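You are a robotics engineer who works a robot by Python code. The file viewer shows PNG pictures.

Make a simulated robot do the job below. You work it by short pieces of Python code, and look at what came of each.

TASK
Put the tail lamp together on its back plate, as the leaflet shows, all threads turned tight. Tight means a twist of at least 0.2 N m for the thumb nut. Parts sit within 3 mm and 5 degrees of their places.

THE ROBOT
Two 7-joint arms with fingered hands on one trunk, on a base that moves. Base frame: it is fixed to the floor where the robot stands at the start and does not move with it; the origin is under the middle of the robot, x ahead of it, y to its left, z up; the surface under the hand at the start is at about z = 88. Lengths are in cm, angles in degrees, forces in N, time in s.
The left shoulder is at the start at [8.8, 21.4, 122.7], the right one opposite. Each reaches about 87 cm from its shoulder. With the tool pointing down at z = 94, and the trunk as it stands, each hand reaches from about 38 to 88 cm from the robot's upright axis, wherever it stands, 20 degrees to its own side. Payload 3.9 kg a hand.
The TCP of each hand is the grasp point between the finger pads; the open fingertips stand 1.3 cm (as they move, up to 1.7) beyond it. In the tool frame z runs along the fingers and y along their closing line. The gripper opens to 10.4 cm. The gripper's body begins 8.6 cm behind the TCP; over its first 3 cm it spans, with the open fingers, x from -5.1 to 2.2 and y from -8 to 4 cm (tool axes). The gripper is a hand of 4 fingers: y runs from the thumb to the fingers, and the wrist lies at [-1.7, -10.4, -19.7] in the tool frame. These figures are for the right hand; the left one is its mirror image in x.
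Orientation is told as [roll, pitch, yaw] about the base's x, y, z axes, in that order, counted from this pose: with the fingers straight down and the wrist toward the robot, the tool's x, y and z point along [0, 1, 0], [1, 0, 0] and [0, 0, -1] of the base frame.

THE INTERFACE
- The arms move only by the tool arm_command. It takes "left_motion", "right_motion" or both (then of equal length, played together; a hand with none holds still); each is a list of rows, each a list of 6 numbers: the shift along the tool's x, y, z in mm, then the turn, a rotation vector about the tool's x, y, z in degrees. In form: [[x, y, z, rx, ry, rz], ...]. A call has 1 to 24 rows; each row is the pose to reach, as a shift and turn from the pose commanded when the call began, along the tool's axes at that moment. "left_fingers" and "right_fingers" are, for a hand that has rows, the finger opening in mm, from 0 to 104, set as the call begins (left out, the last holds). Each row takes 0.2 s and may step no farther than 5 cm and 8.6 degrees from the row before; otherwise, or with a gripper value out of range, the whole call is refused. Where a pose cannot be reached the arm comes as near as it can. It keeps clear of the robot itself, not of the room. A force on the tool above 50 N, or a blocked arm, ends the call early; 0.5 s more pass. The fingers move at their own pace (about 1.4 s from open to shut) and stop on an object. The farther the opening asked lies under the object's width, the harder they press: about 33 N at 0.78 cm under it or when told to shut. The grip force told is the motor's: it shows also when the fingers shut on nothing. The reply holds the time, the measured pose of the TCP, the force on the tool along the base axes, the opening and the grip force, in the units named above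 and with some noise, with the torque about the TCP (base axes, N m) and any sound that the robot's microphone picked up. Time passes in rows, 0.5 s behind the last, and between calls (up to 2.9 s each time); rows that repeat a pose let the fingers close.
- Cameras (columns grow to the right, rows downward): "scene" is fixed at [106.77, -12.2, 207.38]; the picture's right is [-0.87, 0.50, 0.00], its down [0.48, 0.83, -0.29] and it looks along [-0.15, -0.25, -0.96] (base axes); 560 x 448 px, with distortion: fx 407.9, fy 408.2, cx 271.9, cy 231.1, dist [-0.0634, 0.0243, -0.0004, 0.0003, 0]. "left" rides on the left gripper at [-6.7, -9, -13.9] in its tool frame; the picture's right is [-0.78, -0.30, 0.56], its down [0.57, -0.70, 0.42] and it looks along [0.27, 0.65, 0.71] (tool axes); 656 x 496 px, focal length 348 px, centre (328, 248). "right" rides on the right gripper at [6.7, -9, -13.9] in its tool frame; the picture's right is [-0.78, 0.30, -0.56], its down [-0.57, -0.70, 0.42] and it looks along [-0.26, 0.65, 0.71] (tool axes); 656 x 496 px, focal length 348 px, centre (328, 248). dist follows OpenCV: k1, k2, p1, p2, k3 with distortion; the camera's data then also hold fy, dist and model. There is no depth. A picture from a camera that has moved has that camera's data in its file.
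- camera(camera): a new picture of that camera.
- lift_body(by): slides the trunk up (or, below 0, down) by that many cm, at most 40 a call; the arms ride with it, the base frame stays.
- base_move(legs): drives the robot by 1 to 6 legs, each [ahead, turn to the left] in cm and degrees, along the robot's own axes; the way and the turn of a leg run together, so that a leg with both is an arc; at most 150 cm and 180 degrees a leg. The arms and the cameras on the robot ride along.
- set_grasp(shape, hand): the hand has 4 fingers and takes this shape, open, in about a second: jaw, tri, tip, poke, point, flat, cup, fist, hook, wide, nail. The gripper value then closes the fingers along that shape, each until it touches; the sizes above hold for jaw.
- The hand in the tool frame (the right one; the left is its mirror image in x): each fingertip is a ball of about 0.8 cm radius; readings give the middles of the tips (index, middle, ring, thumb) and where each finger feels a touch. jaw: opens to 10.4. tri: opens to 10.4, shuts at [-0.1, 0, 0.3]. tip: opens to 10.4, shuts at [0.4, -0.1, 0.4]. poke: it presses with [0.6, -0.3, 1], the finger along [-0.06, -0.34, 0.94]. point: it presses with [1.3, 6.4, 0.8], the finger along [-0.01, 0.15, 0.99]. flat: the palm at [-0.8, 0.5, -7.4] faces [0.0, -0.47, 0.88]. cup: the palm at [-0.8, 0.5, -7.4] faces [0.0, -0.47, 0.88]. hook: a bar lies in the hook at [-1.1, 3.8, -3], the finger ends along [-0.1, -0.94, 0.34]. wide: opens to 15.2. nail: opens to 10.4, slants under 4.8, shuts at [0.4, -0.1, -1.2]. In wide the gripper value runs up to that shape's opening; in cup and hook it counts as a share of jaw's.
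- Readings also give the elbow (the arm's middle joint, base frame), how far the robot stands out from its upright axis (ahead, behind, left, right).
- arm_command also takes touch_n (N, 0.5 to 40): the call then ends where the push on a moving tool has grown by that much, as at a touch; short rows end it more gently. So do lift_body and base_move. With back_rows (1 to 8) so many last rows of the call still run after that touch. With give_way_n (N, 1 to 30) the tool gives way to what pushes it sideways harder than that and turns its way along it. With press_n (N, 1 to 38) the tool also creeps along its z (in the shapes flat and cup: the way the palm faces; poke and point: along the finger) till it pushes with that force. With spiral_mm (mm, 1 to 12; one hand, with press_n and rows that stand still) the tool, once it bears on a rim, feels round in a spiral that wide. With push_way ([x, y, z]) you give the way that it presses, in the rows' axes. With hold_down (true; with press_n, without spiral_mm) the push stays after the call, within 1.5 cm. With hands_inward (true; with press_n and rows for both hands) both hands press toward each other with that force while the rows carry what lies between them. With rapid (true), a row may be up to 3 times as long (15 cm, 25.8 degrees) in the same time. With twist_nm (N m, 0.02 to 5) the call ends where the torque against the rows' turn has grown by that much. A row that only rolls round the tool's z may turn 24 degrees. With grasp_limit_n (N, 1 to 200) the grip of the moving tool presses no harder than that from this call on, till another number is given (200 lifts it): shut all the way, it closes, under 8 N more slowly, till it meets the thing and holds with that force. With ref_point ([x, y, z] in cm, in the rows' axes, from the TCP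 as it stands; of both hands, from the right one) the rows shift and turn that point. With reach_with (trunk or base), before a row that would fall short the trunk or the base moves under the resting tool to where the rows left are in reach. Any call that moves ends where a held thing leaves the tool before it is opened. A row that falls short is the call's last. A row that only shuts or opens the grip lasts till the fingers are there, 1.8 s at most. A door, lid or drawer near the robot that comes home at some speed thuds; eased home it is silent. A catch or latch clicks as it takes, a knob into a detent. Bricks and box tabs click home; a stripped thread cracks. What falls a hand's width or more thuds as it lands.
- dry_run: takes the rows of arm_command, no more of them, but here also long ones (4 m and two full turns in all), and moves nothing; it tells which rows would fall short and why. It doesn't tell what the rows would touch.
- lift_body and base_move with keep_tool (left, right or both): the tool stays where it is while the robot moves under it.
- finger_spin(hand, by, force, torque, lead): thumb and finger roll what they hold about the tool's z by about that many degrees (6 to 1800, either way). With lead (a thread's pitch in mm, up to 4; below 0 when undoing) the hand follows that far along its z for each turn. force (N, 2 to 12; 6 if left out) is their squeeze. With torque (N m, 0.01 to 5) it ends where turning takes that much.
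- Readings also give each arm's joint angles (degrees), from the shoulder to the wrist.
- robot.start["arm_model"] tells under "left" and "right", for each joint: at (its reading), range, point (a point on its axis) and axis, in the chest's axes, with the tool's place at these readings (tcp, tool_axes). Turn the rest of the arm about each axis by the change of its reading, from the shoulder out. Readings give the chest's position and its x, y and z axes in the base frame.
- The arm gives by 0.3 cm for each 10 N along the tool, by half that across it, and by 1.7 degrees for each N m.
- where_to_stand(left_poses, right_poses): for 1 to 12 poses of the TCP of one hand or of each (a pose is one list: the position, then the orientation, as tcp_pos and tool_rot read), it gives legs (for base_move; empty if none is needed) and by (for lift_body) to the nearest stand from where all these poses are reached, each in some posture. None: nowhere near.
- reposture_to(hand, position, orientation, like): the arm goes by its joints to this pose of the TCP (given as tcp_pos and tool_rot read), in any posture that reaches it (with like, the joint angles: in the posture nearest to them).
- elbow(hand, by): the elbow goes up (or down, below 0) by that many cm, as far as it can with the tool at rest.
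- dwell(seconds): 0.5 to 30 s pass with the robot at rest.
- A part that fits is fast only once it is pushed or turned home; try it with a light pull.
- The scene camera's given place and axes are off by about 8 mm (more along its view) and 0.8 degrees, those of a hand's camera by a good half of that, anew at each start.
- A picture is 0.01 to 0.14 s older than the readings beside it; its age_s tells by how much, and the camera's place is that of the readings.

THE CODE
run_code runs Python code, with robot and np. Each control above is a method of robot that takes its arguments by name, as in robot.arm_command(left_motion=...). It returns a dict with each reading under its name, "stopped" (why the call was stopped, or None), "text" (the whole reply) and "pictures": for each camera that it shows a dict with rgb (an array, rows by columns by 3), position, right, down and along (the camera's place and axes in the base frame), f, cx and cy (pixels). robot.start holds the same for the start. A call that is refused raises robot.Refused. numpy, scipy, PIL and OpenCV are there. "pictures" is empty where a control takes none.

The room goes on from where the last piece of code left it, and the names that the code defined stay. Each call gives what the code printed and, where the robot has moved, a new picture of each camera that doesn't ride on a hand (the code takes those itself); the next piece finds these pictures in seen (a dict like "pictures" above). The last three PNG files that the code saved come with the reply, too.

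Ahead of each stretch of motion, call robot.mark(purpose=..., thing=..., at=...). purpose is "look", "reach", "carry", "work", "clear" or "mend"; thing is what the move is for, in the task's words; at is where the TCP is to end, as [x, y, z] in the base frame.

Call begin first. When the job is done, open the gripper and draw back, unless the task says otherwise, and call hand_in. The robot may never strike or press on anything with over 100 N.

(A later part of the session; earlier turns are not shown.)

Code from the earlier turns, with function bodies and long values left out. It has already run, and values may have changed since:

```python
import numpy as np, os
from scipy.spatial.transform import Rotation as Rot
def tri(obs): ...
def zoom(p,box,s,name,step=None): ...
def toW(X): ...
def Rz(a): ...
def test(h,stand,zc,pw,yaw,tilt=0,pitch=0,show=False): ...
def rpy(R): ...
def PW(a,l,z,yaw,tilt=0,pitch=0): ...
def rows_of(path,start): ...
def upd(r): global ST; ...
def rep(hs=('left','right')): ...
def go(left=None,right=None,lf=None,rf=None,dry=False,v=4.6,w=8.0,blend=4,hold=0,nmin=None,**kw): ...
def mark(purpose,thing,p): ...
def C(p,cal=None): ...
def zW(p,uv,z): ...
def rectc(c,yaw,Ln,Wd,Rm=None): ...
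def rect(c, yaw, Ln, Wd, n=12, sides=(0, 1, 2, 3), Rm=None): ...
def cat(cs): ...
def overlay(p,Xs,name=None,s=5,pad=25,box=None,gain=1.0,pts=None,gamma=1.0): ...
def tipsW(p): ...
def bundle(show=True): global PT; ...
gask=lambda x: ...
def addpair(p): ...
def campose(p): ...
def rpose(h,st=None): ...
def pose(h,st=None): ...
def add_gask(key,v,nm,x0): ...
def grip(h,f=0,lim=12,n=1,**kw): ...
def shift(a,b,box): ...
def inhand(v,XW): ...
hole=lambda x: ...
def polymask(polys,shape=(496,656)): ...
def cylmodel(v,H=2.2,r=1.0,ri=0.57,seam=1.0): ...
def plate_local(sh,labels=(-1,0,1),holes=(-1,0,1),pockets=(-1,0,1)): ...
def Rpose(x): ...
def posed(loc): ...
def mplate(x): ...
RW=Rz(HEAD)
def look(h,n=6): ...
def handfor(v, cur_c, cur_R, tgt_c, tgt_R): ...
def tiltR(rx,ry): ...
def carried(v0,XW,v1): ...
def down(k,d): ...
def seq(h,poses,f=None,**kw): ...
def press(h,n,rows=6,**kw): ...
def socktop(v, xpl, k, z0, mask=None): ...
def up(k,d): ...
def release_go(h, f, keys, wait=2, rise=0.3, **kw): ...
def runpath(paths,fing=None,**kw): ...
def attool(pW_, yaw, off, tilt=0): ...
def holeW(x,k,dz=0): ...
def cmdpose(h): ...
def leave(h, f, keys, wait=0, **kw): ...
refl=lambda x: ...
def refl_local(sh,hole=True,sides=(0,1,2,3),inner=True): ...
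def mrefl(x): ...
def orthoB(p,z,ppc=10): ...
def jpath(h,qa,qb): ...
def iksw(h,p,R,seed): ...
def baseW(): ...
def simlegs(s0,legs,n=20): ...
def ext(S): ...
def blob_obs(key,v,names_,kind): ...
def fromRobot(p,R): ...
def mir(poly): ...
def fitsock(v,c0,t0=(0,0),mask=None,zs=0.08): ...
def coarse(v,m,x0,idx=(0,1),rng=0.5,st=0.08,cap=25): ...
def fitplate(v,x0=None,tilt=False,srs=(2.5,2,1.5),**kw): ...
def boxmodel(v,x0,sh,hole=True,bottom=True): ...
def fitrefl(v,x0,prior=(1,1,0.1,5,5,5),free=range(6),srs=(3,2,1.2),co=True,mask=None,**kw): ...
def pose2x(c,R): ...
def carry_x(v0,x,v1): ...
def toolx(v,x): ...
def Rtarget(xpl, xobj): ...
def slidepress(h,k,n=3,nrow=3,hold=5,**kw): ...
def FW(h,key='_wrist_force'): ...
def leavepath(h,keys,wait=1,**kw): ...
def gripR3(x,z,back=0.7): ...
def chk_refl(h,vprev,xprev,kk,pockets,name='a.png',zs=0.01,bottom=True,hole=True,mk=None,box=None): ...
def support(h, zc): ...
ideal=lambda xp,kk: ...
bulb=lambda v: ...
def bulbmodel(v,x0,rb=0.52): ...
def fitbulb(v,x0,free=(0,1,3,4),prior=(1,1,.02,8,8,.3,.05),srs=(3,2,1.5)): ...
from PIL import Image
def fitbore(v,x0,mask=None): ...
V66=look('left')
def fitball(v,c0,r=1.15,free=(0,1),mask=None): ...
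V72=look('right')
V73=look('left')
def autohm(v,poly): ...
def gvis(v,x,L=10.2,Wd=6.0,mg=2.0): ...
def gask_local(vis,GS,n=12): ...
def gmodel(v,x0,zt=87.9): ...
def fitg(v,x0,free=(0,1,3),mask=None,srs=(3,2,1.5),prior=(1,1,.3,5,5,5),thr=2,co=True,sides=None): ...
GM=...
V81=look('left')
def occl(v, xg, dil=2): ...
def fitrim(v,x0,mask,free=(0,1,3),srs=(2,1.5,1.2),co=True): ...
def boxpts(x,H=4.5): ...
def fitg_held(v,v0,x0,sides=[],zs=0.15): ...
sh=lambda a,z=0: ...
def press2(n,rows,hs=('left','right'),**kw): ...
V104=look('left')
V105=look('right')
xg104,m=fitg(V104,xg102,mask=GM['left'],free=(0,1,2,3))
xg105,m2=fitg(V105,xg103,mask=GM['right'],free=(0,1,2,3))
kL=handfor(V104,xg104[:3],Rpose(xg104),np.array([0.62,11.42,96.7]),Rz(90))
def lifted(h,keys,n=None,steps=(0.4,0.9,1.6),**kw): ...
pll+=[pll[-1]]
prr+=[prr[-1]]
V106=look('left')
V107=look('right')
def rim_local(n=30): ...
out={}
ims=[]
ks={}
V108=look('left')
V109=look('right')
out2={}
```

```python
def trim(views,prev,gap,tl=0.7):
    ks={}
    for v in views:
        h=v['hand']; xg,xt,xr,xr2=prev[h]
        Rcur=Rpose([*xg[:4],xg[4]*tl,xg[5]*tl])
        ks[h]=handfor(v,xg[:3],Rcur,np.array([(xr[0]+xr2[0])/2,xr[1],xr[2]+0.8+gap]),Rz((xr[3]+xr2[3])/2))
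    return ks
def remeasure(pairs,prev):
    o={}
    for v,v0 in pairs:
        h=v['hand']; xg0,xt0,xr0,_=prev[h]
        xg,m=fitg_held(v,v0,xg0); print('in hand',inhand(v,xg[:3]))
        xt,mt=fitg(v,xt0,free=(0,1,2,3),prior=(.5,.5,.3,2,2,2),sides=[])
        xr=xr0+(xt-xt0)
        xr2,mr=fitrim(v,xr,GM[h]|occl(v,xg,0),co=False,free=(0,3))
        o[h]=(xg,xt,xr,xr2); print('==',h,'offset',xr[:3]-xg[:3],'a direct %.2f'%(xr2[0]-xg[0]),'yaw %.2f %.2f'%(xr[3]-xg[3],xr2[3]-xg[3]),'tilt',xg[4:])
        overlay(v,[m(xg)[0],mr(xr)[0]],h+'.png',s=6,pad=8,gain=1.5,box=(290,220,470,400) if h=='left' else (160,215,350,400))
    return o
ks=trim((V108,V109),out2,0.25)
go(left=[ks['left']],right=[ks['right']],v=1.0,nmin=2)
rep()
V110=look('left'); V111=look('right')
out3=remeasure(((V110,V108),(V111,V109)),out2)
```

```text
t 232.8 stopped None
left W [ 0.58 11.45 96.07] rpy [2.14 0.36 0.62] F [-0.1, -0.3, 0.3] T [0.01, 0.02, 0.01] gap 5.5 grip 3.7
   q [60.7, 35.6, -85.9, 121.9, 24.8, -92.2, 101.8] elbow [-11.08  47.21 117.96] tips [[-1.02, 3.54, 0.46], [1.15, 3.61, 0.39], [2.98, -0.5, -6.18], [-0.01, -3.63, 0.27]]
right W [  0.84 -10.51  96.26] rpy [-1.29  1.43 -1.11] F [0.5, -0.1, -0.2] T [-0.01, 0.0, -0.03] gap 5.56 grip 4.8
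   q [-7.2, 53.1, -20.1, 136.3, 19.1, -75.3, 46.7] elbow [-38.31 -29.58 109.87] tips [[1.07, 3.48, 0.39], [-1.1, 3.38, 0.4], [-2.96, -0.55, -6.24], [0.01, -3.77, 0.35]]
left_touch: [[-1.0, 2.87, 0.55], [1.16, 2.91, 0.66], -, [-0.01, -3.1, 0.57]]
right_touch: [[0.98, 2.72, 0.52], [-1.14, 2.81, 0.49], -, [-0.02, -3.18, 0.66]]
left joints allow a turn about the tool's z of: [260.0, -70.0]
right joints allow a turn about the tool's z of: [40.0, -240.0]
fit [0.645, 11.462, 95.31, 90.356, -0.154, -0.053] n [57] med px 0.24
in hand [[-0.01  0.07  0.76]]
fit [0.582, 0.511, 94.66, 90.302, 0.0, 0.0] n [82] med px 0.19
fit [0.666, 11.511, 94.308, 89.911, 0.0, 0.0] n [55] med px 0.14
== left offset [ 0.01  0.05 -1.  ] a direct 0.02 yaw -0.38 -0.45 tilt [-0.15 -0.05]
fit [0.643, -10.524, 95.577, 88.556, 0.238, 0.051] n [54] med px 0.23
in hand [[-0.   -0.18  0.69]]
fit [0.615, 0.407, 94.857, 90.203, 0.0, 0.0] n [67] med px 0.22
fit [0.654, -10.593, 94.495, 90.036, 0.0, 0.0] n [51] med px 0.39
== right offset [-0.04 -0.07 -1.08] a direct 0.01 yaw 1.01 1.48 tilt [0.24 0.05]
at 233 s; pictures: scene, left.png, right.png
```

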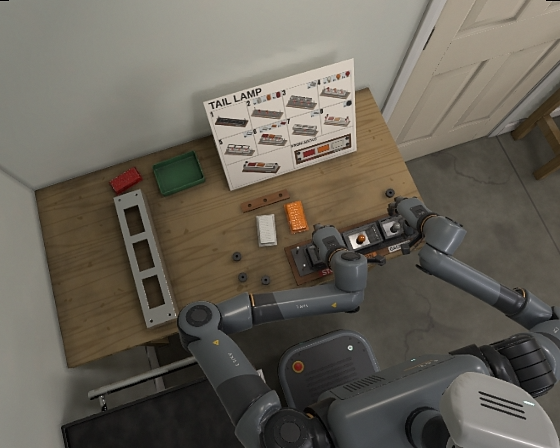

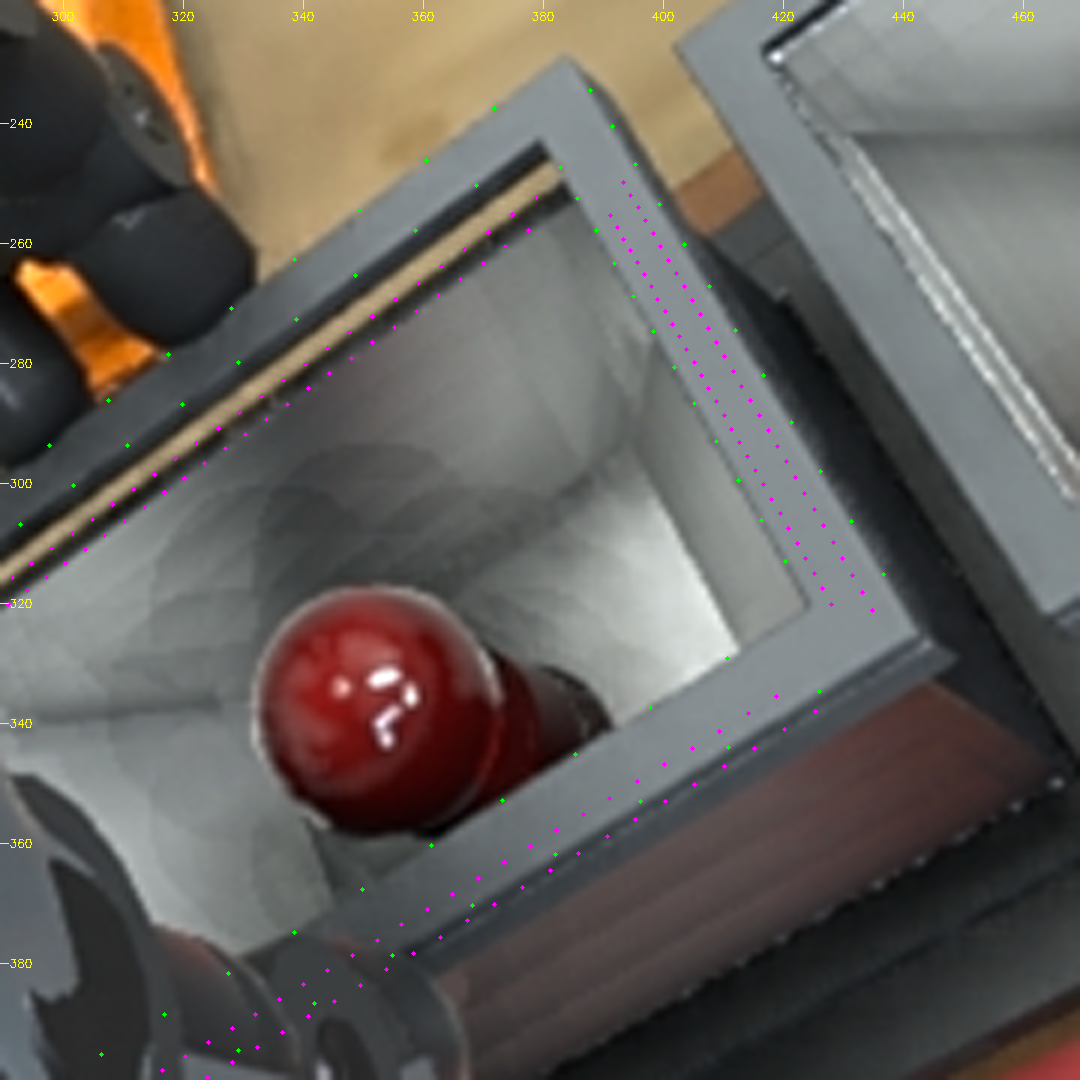

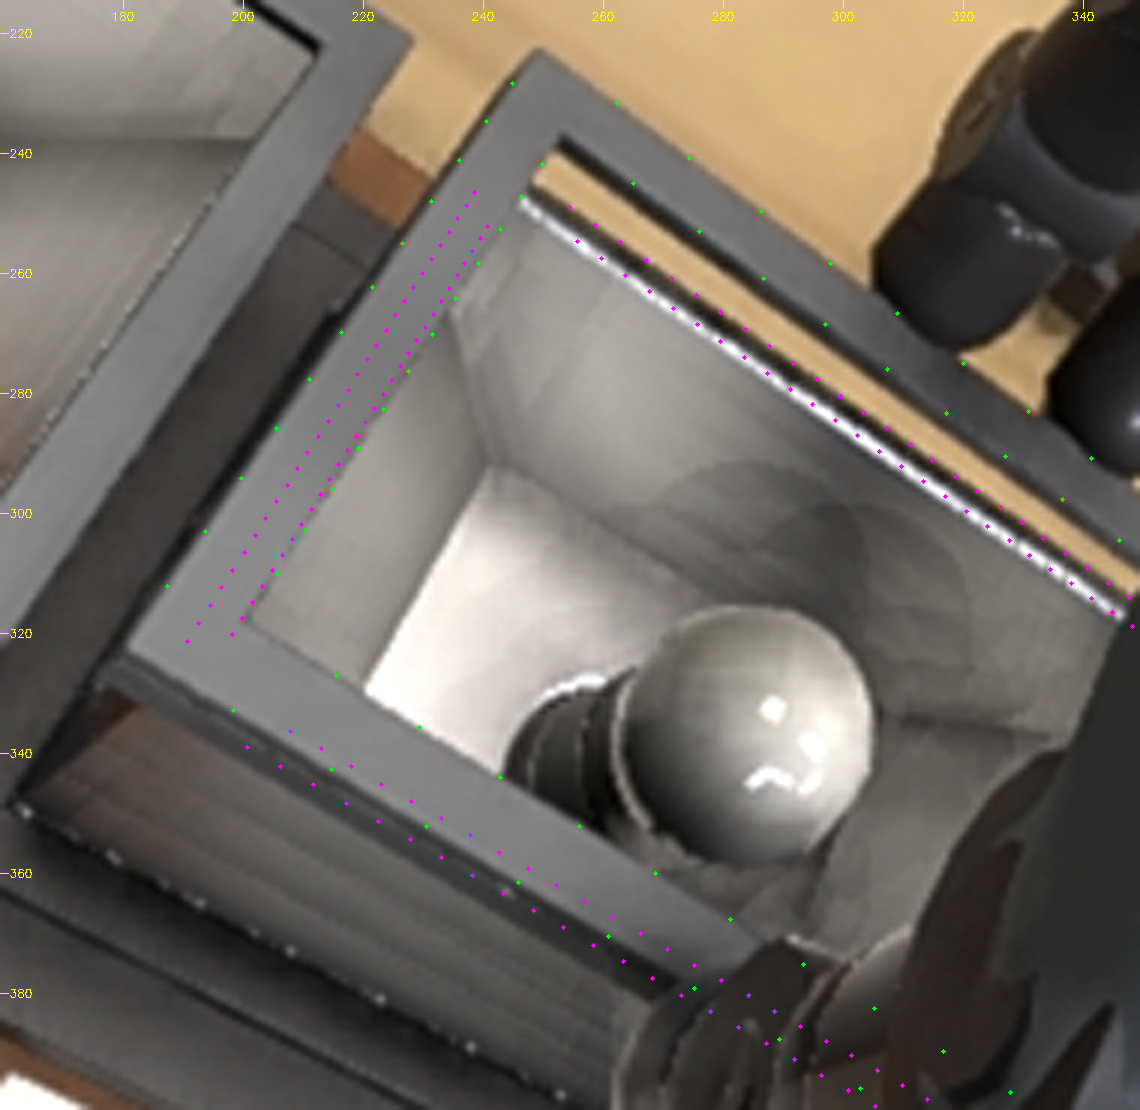

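```python
def slide2(ks,n,hold,nrow=1,**kw):
    a={}
    for h,k in ks.items():
        st=pose(h); path=[(st[0]+(k[0]-st[0])*t,Rot.from_rotvec(Rot.from_matrix(k[1]@st[1].T).as_rotvec()*t).as_matrix()@st[1]) for t in np.arange(1,nrow+1)/nrow]+[k]*hold
        a[h+'_motion']=rows_of(path,st)
    return upd(robot.arm_command(**a,press_n=n,**kw))
def nud(h,da=0,dl=0,dz=0,yaw=0,rx=0,ry=0):
    p,R=pose(h); return (p+RW@np.array([da,dl,dz]),RW@tiltR(rx,ry)@RW.T@Rz(yaw)@R)
mark('carry','gasket',down(pose('left'),0.7))
slide2({'left':nud('left',0.0,0.04,0,-0.1),'right':nud('right',-0.02,-0.05,0,0.7)},3,5)
rep(); print(FW('left'),FW('right'))
V112=look('left'); V113=look('right')
out4=remeasure(((V112,V110),(V113,V111)),out3)
```

```text
t 234.4 stopped None
left W [ 0.67 11.49 95.49] rpy [2.08 0.28 0.68] F [0.3, 1.0, 1.2] T [-0.01, 0.0, 0.01] gap 5.5 grip 4.1
   q [60.2, 35.5, -86.5, 121.2, 23.9, -91.5, 101.9] elbow [-11.47  46.95 117.77] tips [[-1.02, 3.54, 0.46], [1.15, 3.61, 0.39], [2.98, -0.5, -6.18], [-0.01, -3.63, 0.27]]
right W [  0.7  -10.64  95.68] rpy [-1.36  1.43 -0.61] F [-0.1, -1.5, 2.7] T [0.08, -0.02, 0.03] gap 5.19 grip 4.6
   q [-7.7, 53.0, -20.4, 135.7, 18.8, -74.1, 46.2] elbow [-38.74 -29.8  109.76] tips [[1.0, 3.35, 0.41], [-1.02, 3.31, 0.41], [-2.96, -0.55, -6.24], [-0.19, -3.62, 0.27]]
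left_mean force: [-0.04, 0.03, 0.07]
left_touch: [[-1.01, 3.01, 0.5], [1.11, 3.04, 0.54], -, [0.02, -2.97, 0.58]]
right_mean force: [0.02, -0.16, 0.83]
right_touch: [[1.1, 2.7, 0.49], [-1.09, 2.71, 0.39], -, [-0.13, -3.33, 0.89]]
left joints allow a turn about the tool's z of: [80.0, -70.0]
right joints allow a turn about the tool's z of: [40.0, -240.0]
(array([-0.02, -0.04,  0.07]), array([ 0.  , -0.01,  0.01])) (array([0.15, 0.05, 0.83]), array([0.  , 0.08, 0.03]))
fit [0.731, 11.505, 94.751, 90.331, -0.32, 0.024] n [56] med px 0.19
in hand [[-0.01  0.07  0.74]]
fit [0.655, 0.44, 94.754, 90.371, 0.0, 0.0] n [81] med px 0.17
fit [0.753, 11.44, 94.402, 90.571, 0.0, 0.0] n [9] med px 0.26
== left offset [-0.   -0.06 -0.35] a direct 0.02 yaw -0.28 0.24 tilt [-0.32  0.02]
fit [0.504, -10.711, 94.97, 89.486, 0.239, 0.425] n [51] med px 0.30
in hand [[-0.05 -0.18  0.71]]
fit [0.537, 0.314, 94.846, 90.243, 0.0, 0.0] n [68] med px 0.23
fit [0.595, -10.686, 94.484, 90.478, 0.0, 0.0] n [23] med px 0.09
== right offset [ 0.02  0.02 -0.49] a direct 0.09 yaw 0.12 0.99 tilt [0.24 0.43]
at 234 s; pictures: scene, left.png, right.png
```

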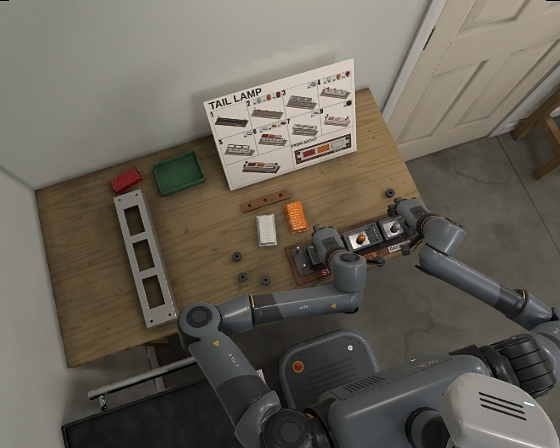

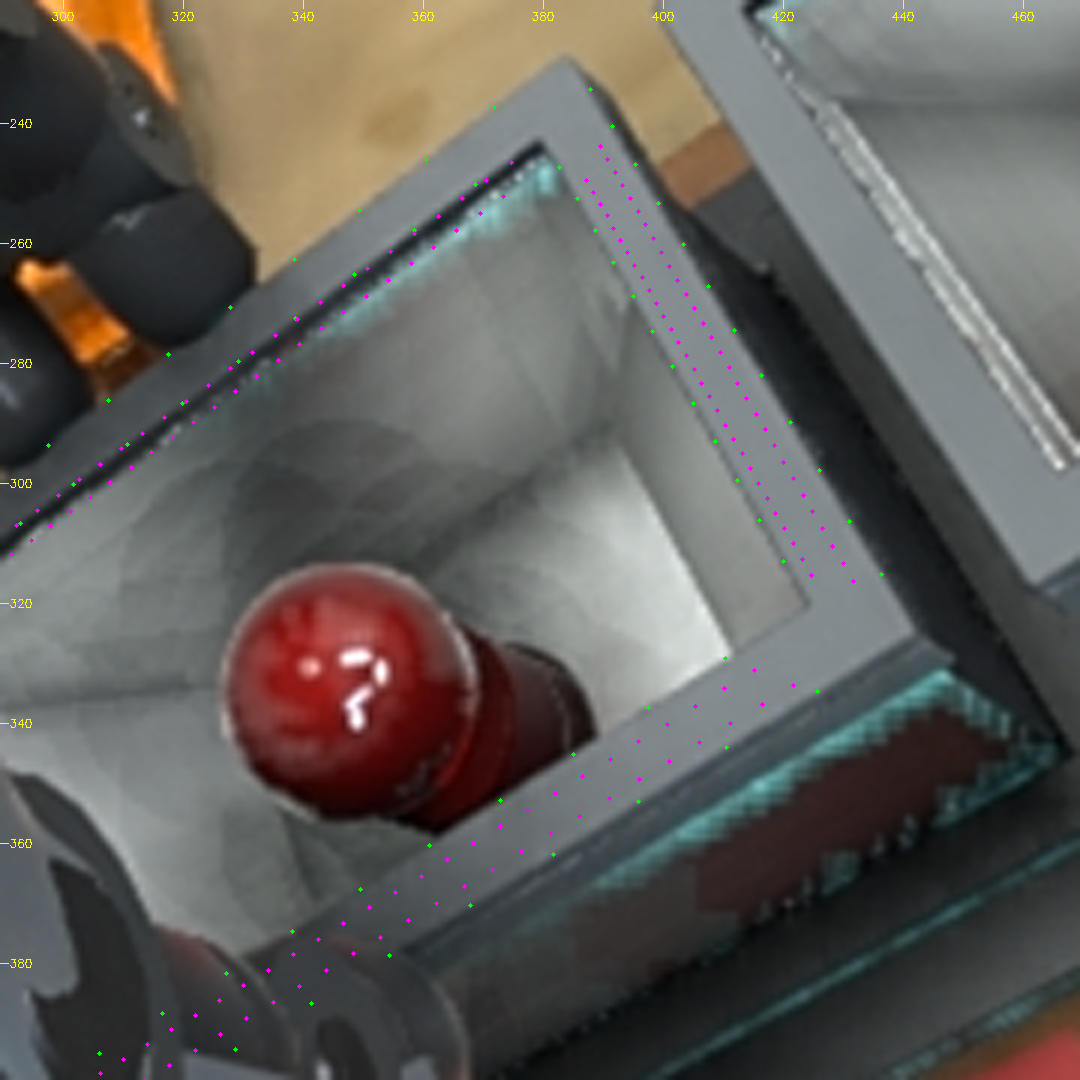

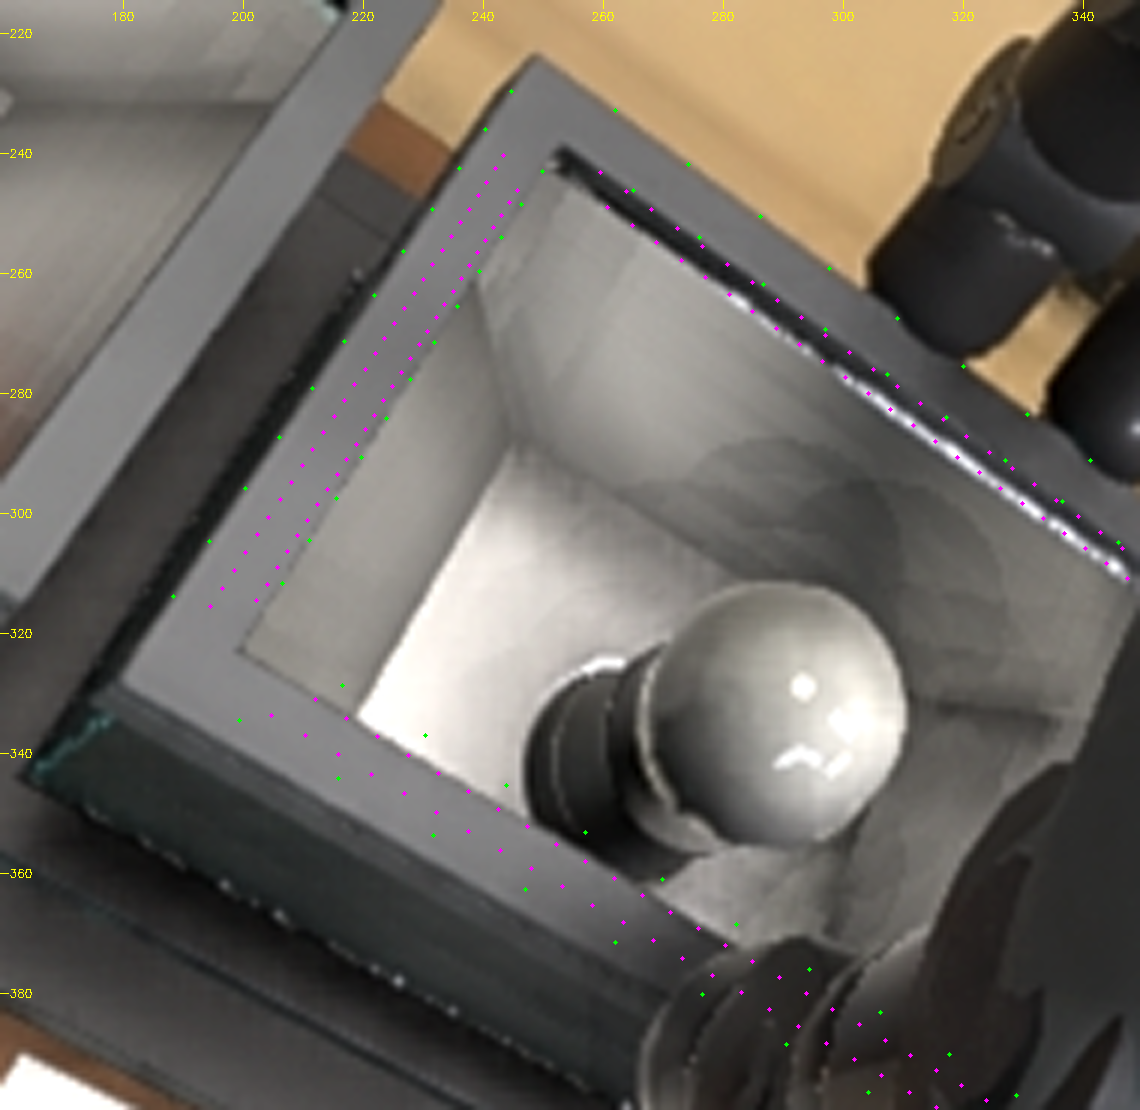

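```python
b=baseW(); print(b)
DA=-28-b[0]
preL=PW(42.6-DA,61.7,99.0,15); preR=PW(12.8-DA,25,100.0,78)
pl=leavepath('left',[PW(0.7,11.5,99,0),PW(4,17,102,2),PW(22,55,101,13),preL],wait=2,blend=3)
pr=leavepath('right',[PW(0.7,-10.6,99,0),PW(0,-6,101.5,10),PW(-3.5,20,101.5,70),preR],wait=2,blend=3)
print(len(pl),len(pr))
n=max(len(pl),len(pr))
pr=leavepath('right',[PW(0.7,-10.6,99,0),PW(0,-6,101.5,10),PW(-3.5,20,101.5,70),preR],wait=2,blend=3,n=n-1)
pl=pl+[pl[-1]]*(len(pr)-len(pl))
for i in range(0,len(pr),2): print(i,toW(pl[i][0]),toW(pr[i][0]))
print(robot.dry_run(left_motion=rows_of(pl,pose('left')),right_motion=rows_of(pr,pose('right')))['text'])
for z in (99,89.5):
    print(test('left',(-28,15,0),127.7,(42.6,61.7,z),15)); print(test('right',(-28,15,0),127.7,(12.8,25,z),78))
```

```text
[-44.85  15.16  -0.06]
17 14
0 [ 0.67 11.49 95.49] [  0.7  -10.64  95.84]
2 [ 0.71 11.53 97.68] [  0.7  -10.62  97.47]
4 [  4.37  17.85 101.81] [  0.06  -6.32 101.22]
6 [  8.14  25.75 101.77] [ -0.63  -1.34 101.66]
8 [ 11.89  33.66 101.56] [ -1.29   3.58 101.66]
10 [ 15.64  41.57 101.35] [ -1.95   8.5  101.66]
12 [ 19.39  49.48 101.15] [ -2.62  13.43 101.66]
14 [ 23.27  57.26 100.32] [ -3.28  18.39 101.62]
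16 [25.75 61.7  99.  ] [ -3.91  23.76 100.54]
every row is in reach
left fingertips at the last pose, as now bent (base frame): [[125.2, -66.3, 98.5], [127.3, -66.2, 98.5], [128.8, -62.0, 105.1], [125.6, -59.0, 98.6]]
right fingertips at the last pose, as now bent (base frame): [[98.9, -27.0, 99.7], [98.1, -28.9, 99.7], [93.7, -29.2, 106.2], [92.1, -25.3, 99.7]]
ep 0.0 er 0.0 mg 59 q [ 41  59 -36  71  50 -56  33] el [ -3  59 119]
ep 0.0 er 0.0 mg 20 q [ 47  35 -63 124  53 -65  10] el [  2 -19 113]
ep 0.0 er 0.0 mg 57 q [ 38  49 -36  59  44 -47  30] el [ -2  56 114]
ep 0.0 er 0.0 mg 30 q [ 37  31 -67 114  44 -58   3] el [ -2 -18 108]
at 234 s; pictures: scene
```

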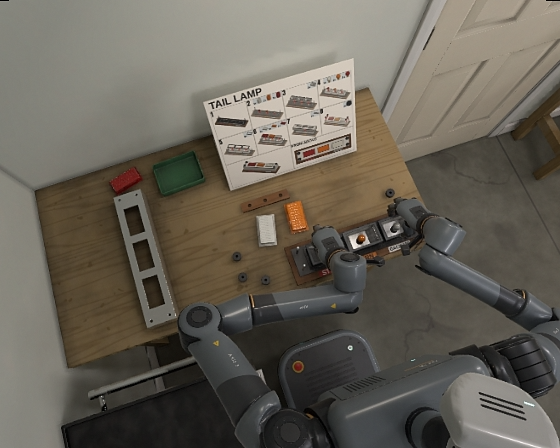

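```python
mark('reach','lenses',PW(12.8,25,100,78))
r=runpath({'left':pl,'right':pr},{'left':68,'right':68})
rep()
if not r['stopped']:
    b=baseW(); upd(robot.base_move(legs=[[-28-b[0],-b[2]]])); print(baseW())
    rep()
V114=look('left'); V115=look('right')
Image.fromarray(V114['rgb']).resize((1312,992)).save('o.png'); Image.fromarray(V115['rgb']).resize((1312,992)).save('v.png')
```

```text
t 238.4 stopped None
left W [25.79 61.58 98.98] rpy [ 0.05  0.32 14.97] F [0.1, 0.8, 0.6] T [0.01, 0.01, 0.0] gap 6.74 grip 0.1
   q [58.1, 71.0, -71.3, 73.8, 65.7, -42.8, 43.7] elbow [-19.09  60.14 125.7 ] tips [[-1.04, 4.22, 0.37], [1.07, 4.23, 0.44], [2.99, -0.68, -5.34], [-0.01, -4.39, 0.32]]
right W [-4.02 25.13 99.99] rpy [ 0.01 -0.03 77.93] F [-0.3, 0.9, -0.3] T [-0.04, -0.01, 0.0] gap 6.77 grip 0.0
   q [37.2, 26.5, -53.5, 122.9, 48.6, -76.0, 3.1] elbow [-18.06 -16.07 108.01] tips [[1.11, 4.12, 0.44], [-1.11, 4.21, 0.37], [-2.94, -0.63, -5.37], [0.02, -4.3, 0.3]]
left joints allow a turn about the tool's z of: [50.0, -80.0]
right joints allow a turn about the tool's z of: [90.0, -190.0]
[-28.16  15.01  -0.02]
t 240.3 stopped None
left W [42.36 61.76 98.76] rpy [ 0.13  0.15 15.03] F [-0.4, -0.4, 0.5] T [0.05, 0.03, 0.02] gap 6.74 grip 0.0
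   q [57.9, 71.1, -71.3, 74.1, 65.3, -42.5, 44.1] elbow [ -2.65  60.82 126.03] tips [[-1.04, 4.22, 0.37], [1.07, 4.23, 0.44], [2.99, -0.68, -5.34], [-0.01, -4.39, 0.32]]
right W [12.54 25.18 99.8 ] rpy [ 0.16  0.02 78.01] F [0.0, 0.5, 0.6] T [-0.02, 0.01, 0.01] gap 6.77 grip 0.0
   q [37.2, 26.5, -53.4, 122.9, 48.6, -76.0, 3.0] elbow [ -1.17 -15.49 108.1 ] tips [[1.11, 4.12, 0.44], [-1.11, 4.21, 0.37], [-2.94, -0.63, -5.37], [0.02, -4.3, 0.3]]
at 240 s; pictures: scene, o.png, v.png
```

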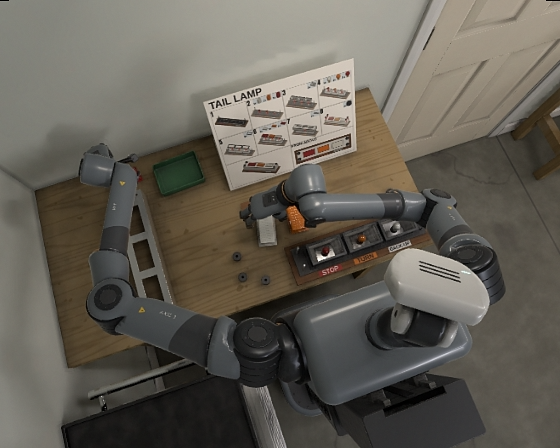

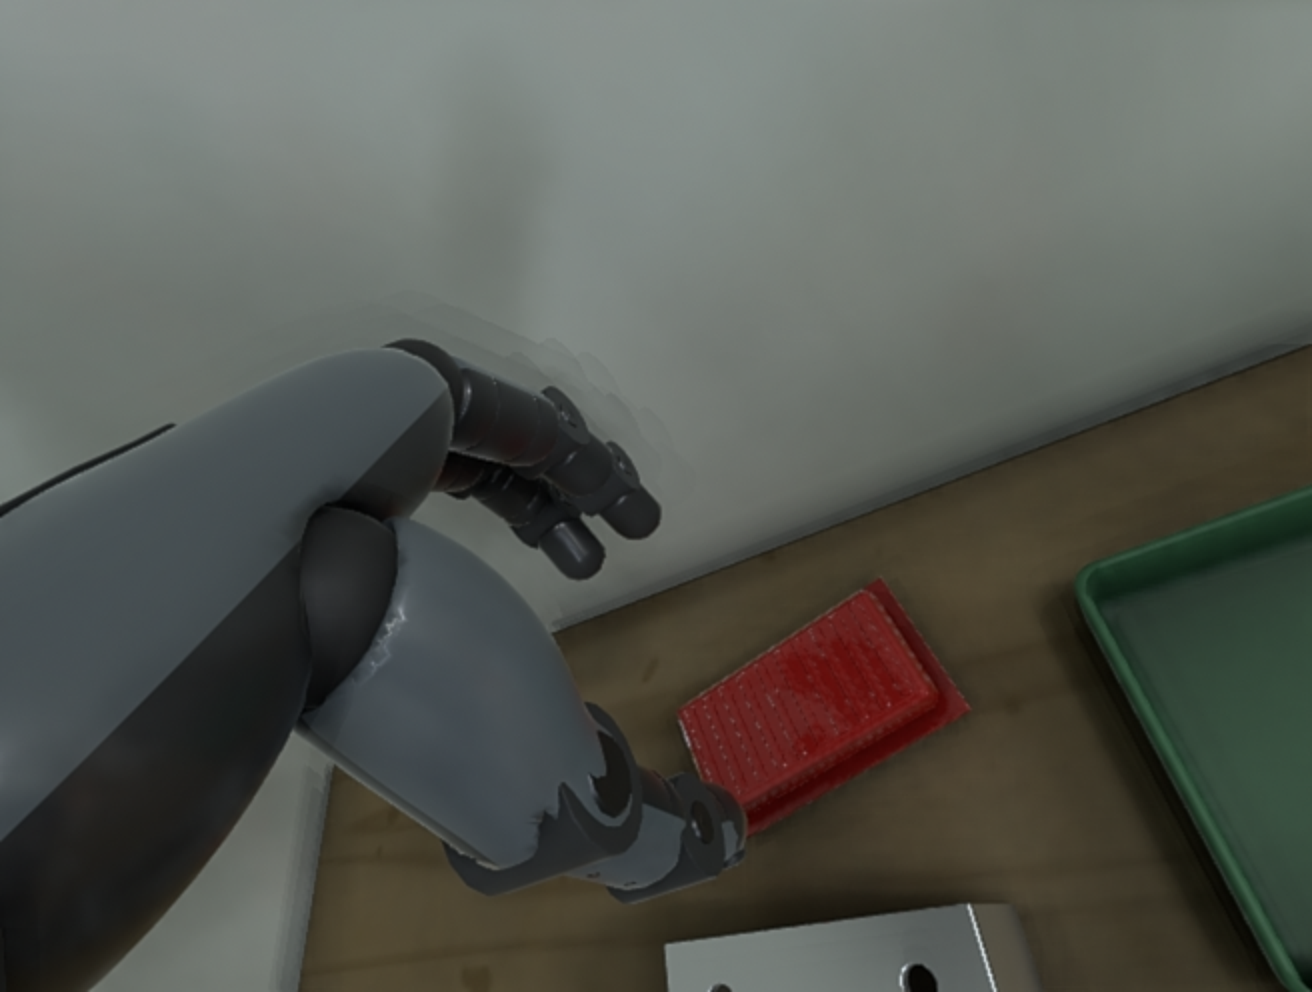

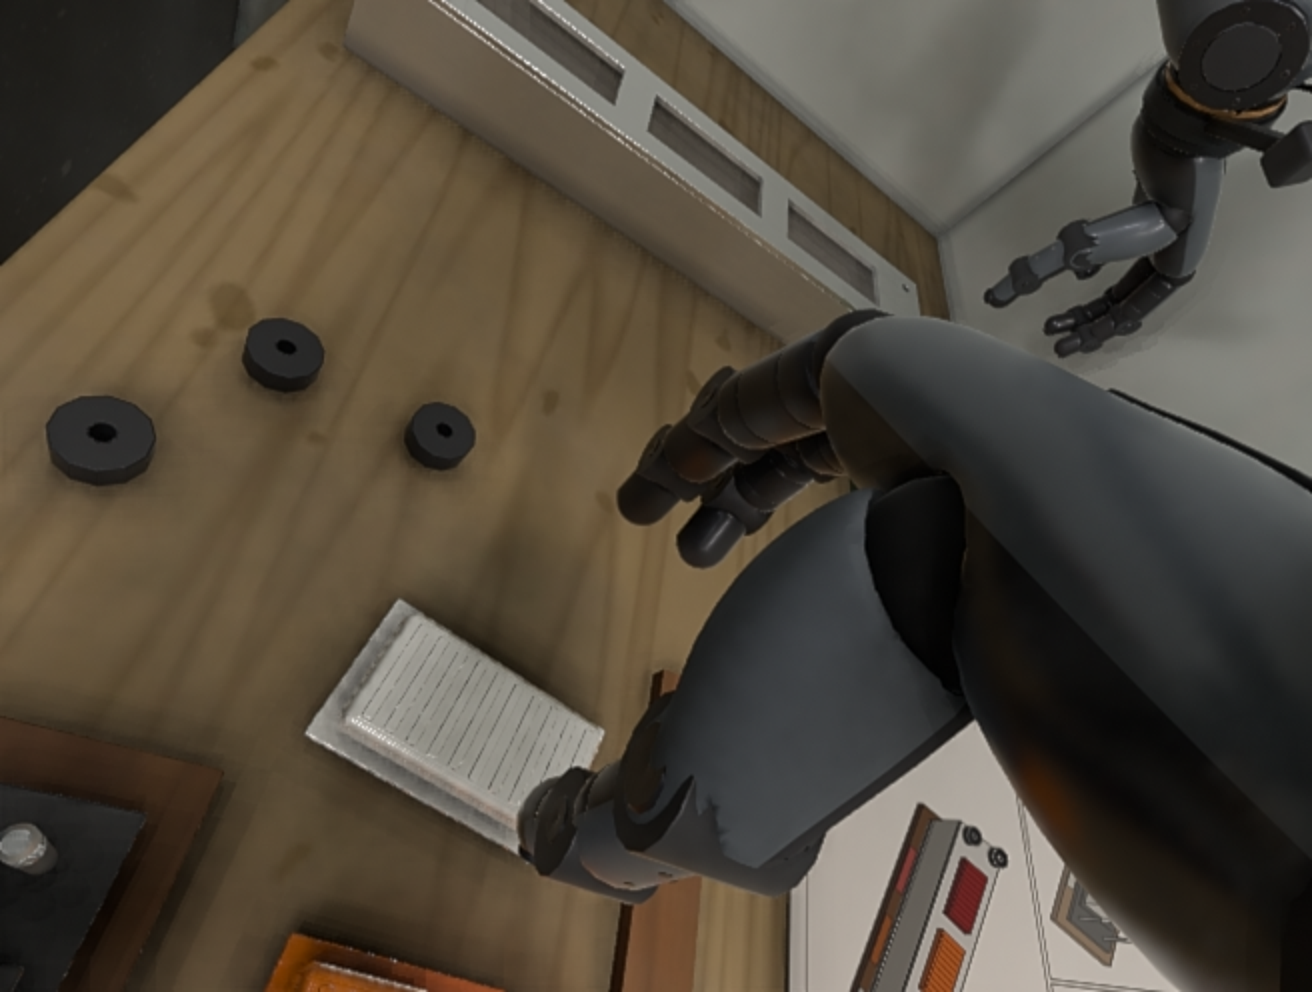

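```python
overlay(V81,[np.zeros((1,3))],'a.png',s=8,box=(510,70,656,215),gain=1.2)
overlay(V107,[np.zeros((1,3))],'b.png',s=10,box=(0,0,120,60),gain=1.2)
overlay(V115,[np.zeros((1,3))],'c.png',s=8,box=(145,290,310,440),gain=1.2)
```

```text
at 240 s; pictures: a.png, b.png, c.png
```

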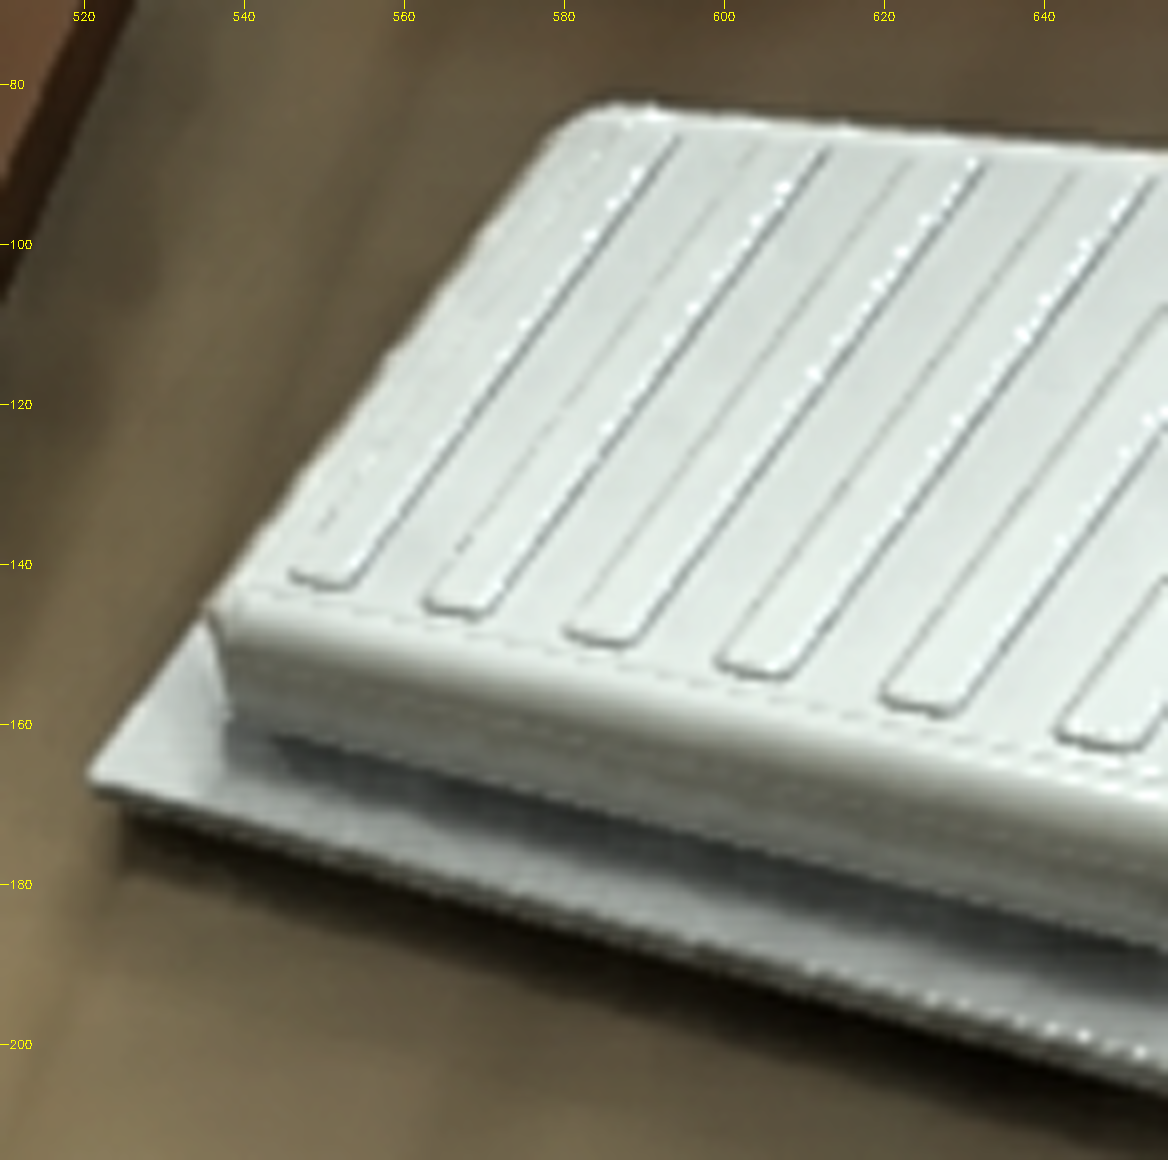

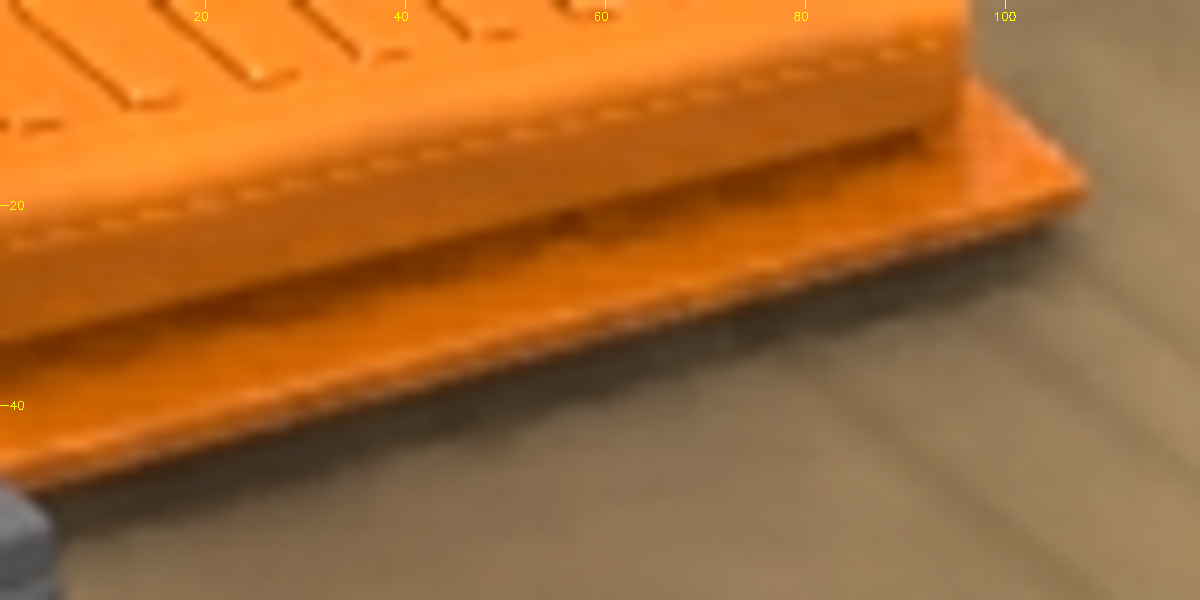

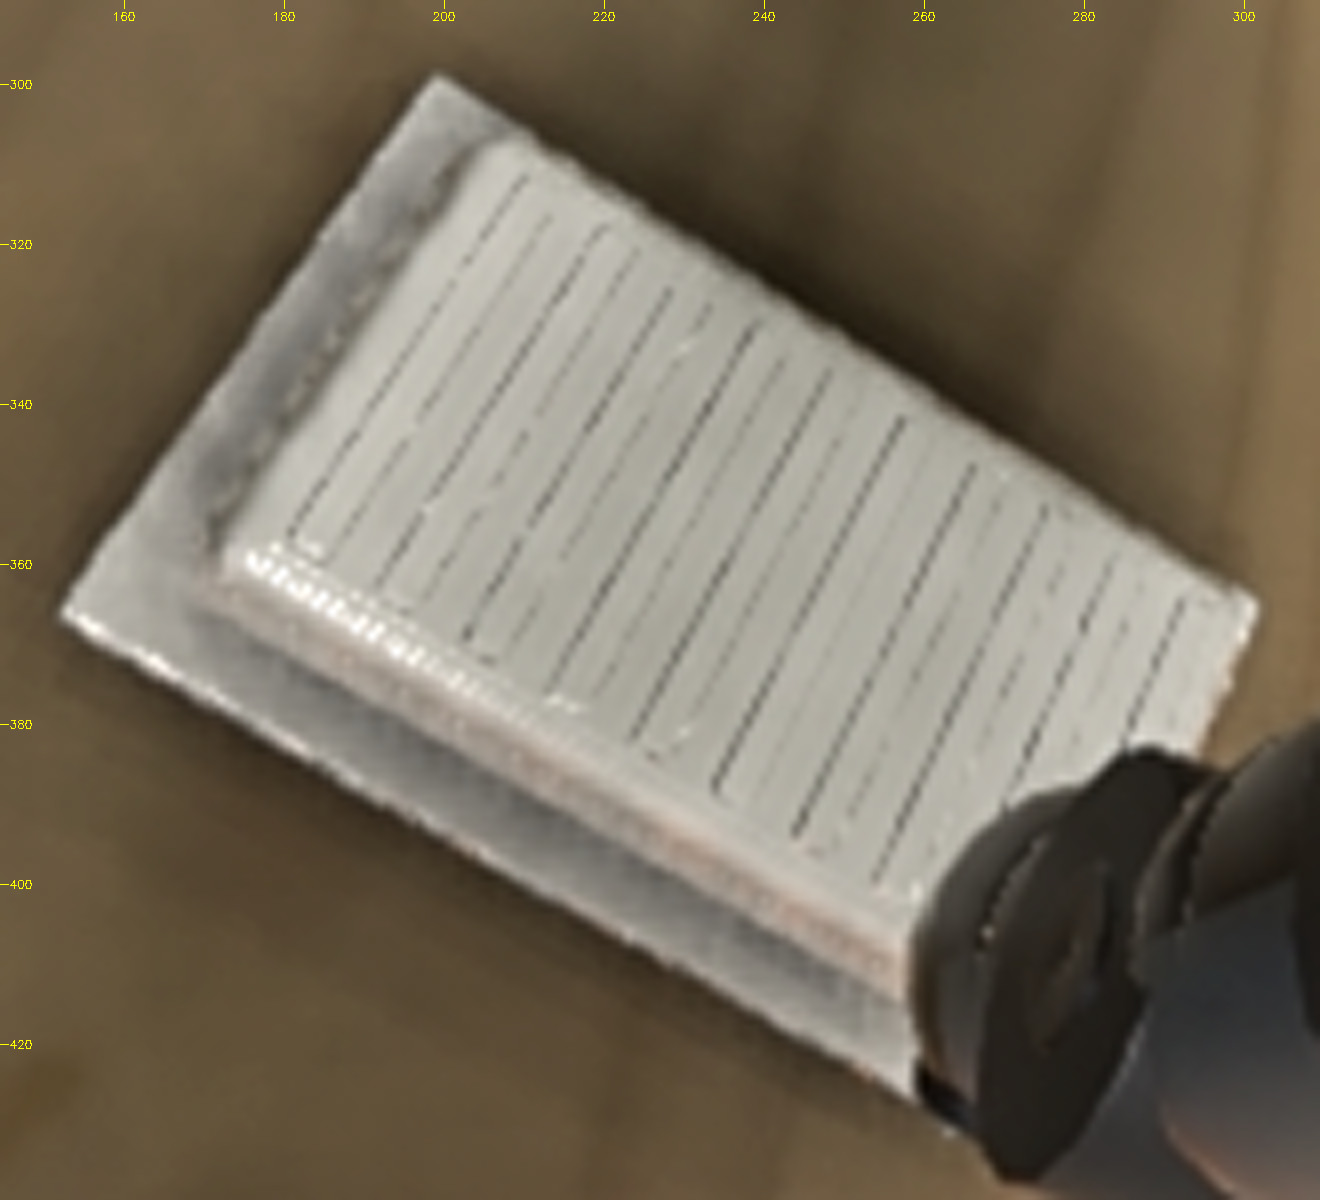

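```python
X,e=tri([(C(V72),np.array((175.5,314.5))),(C(V66),np.array((436.5,355))),(C(V81),np.array((520.5,166))),(C(V73),np.array((526,202.5)))]); print(toW(X),e)
X,e=tri([(C(V72),np.array((202.5,416.5))),(C(V66),np.array((480,271)))]); print(toW(X),e)
for z in (88.3,88.5,88.7): print(z,zW(V115,(199.3,298.3),z),zW(V115,(152,366.3),z))
overlay(V66,[np.zeros((1,3))],'a.png',s=6,box=(425,260,656,490),gain=1.0)
overlay(V72,[np.zeros((1,3))],'b.png',s=6,box=(0,305,215,496),gain=1.1)
```

```text
[18.37 26.46 88.68] [3.755656693455377, 3.486292530901969, 1.1805500906163788, 1.2288699209582832]
[17.56 20.94 87.35] [1.1814865786908944, 1.0350243812249282]
88.3 [ 9.01 28.93 88.3 ] [ 7.77 23.57 88.3 ]
88.5 [ 8.98 28.85 88.5 ] [ 7.75 23.53 88.5 ]
88.7 [ 8.94 28.76 88.7 ] [ 7.72 23.49 88.7 ]
at 240 s; pictures: a.png, b.png
```

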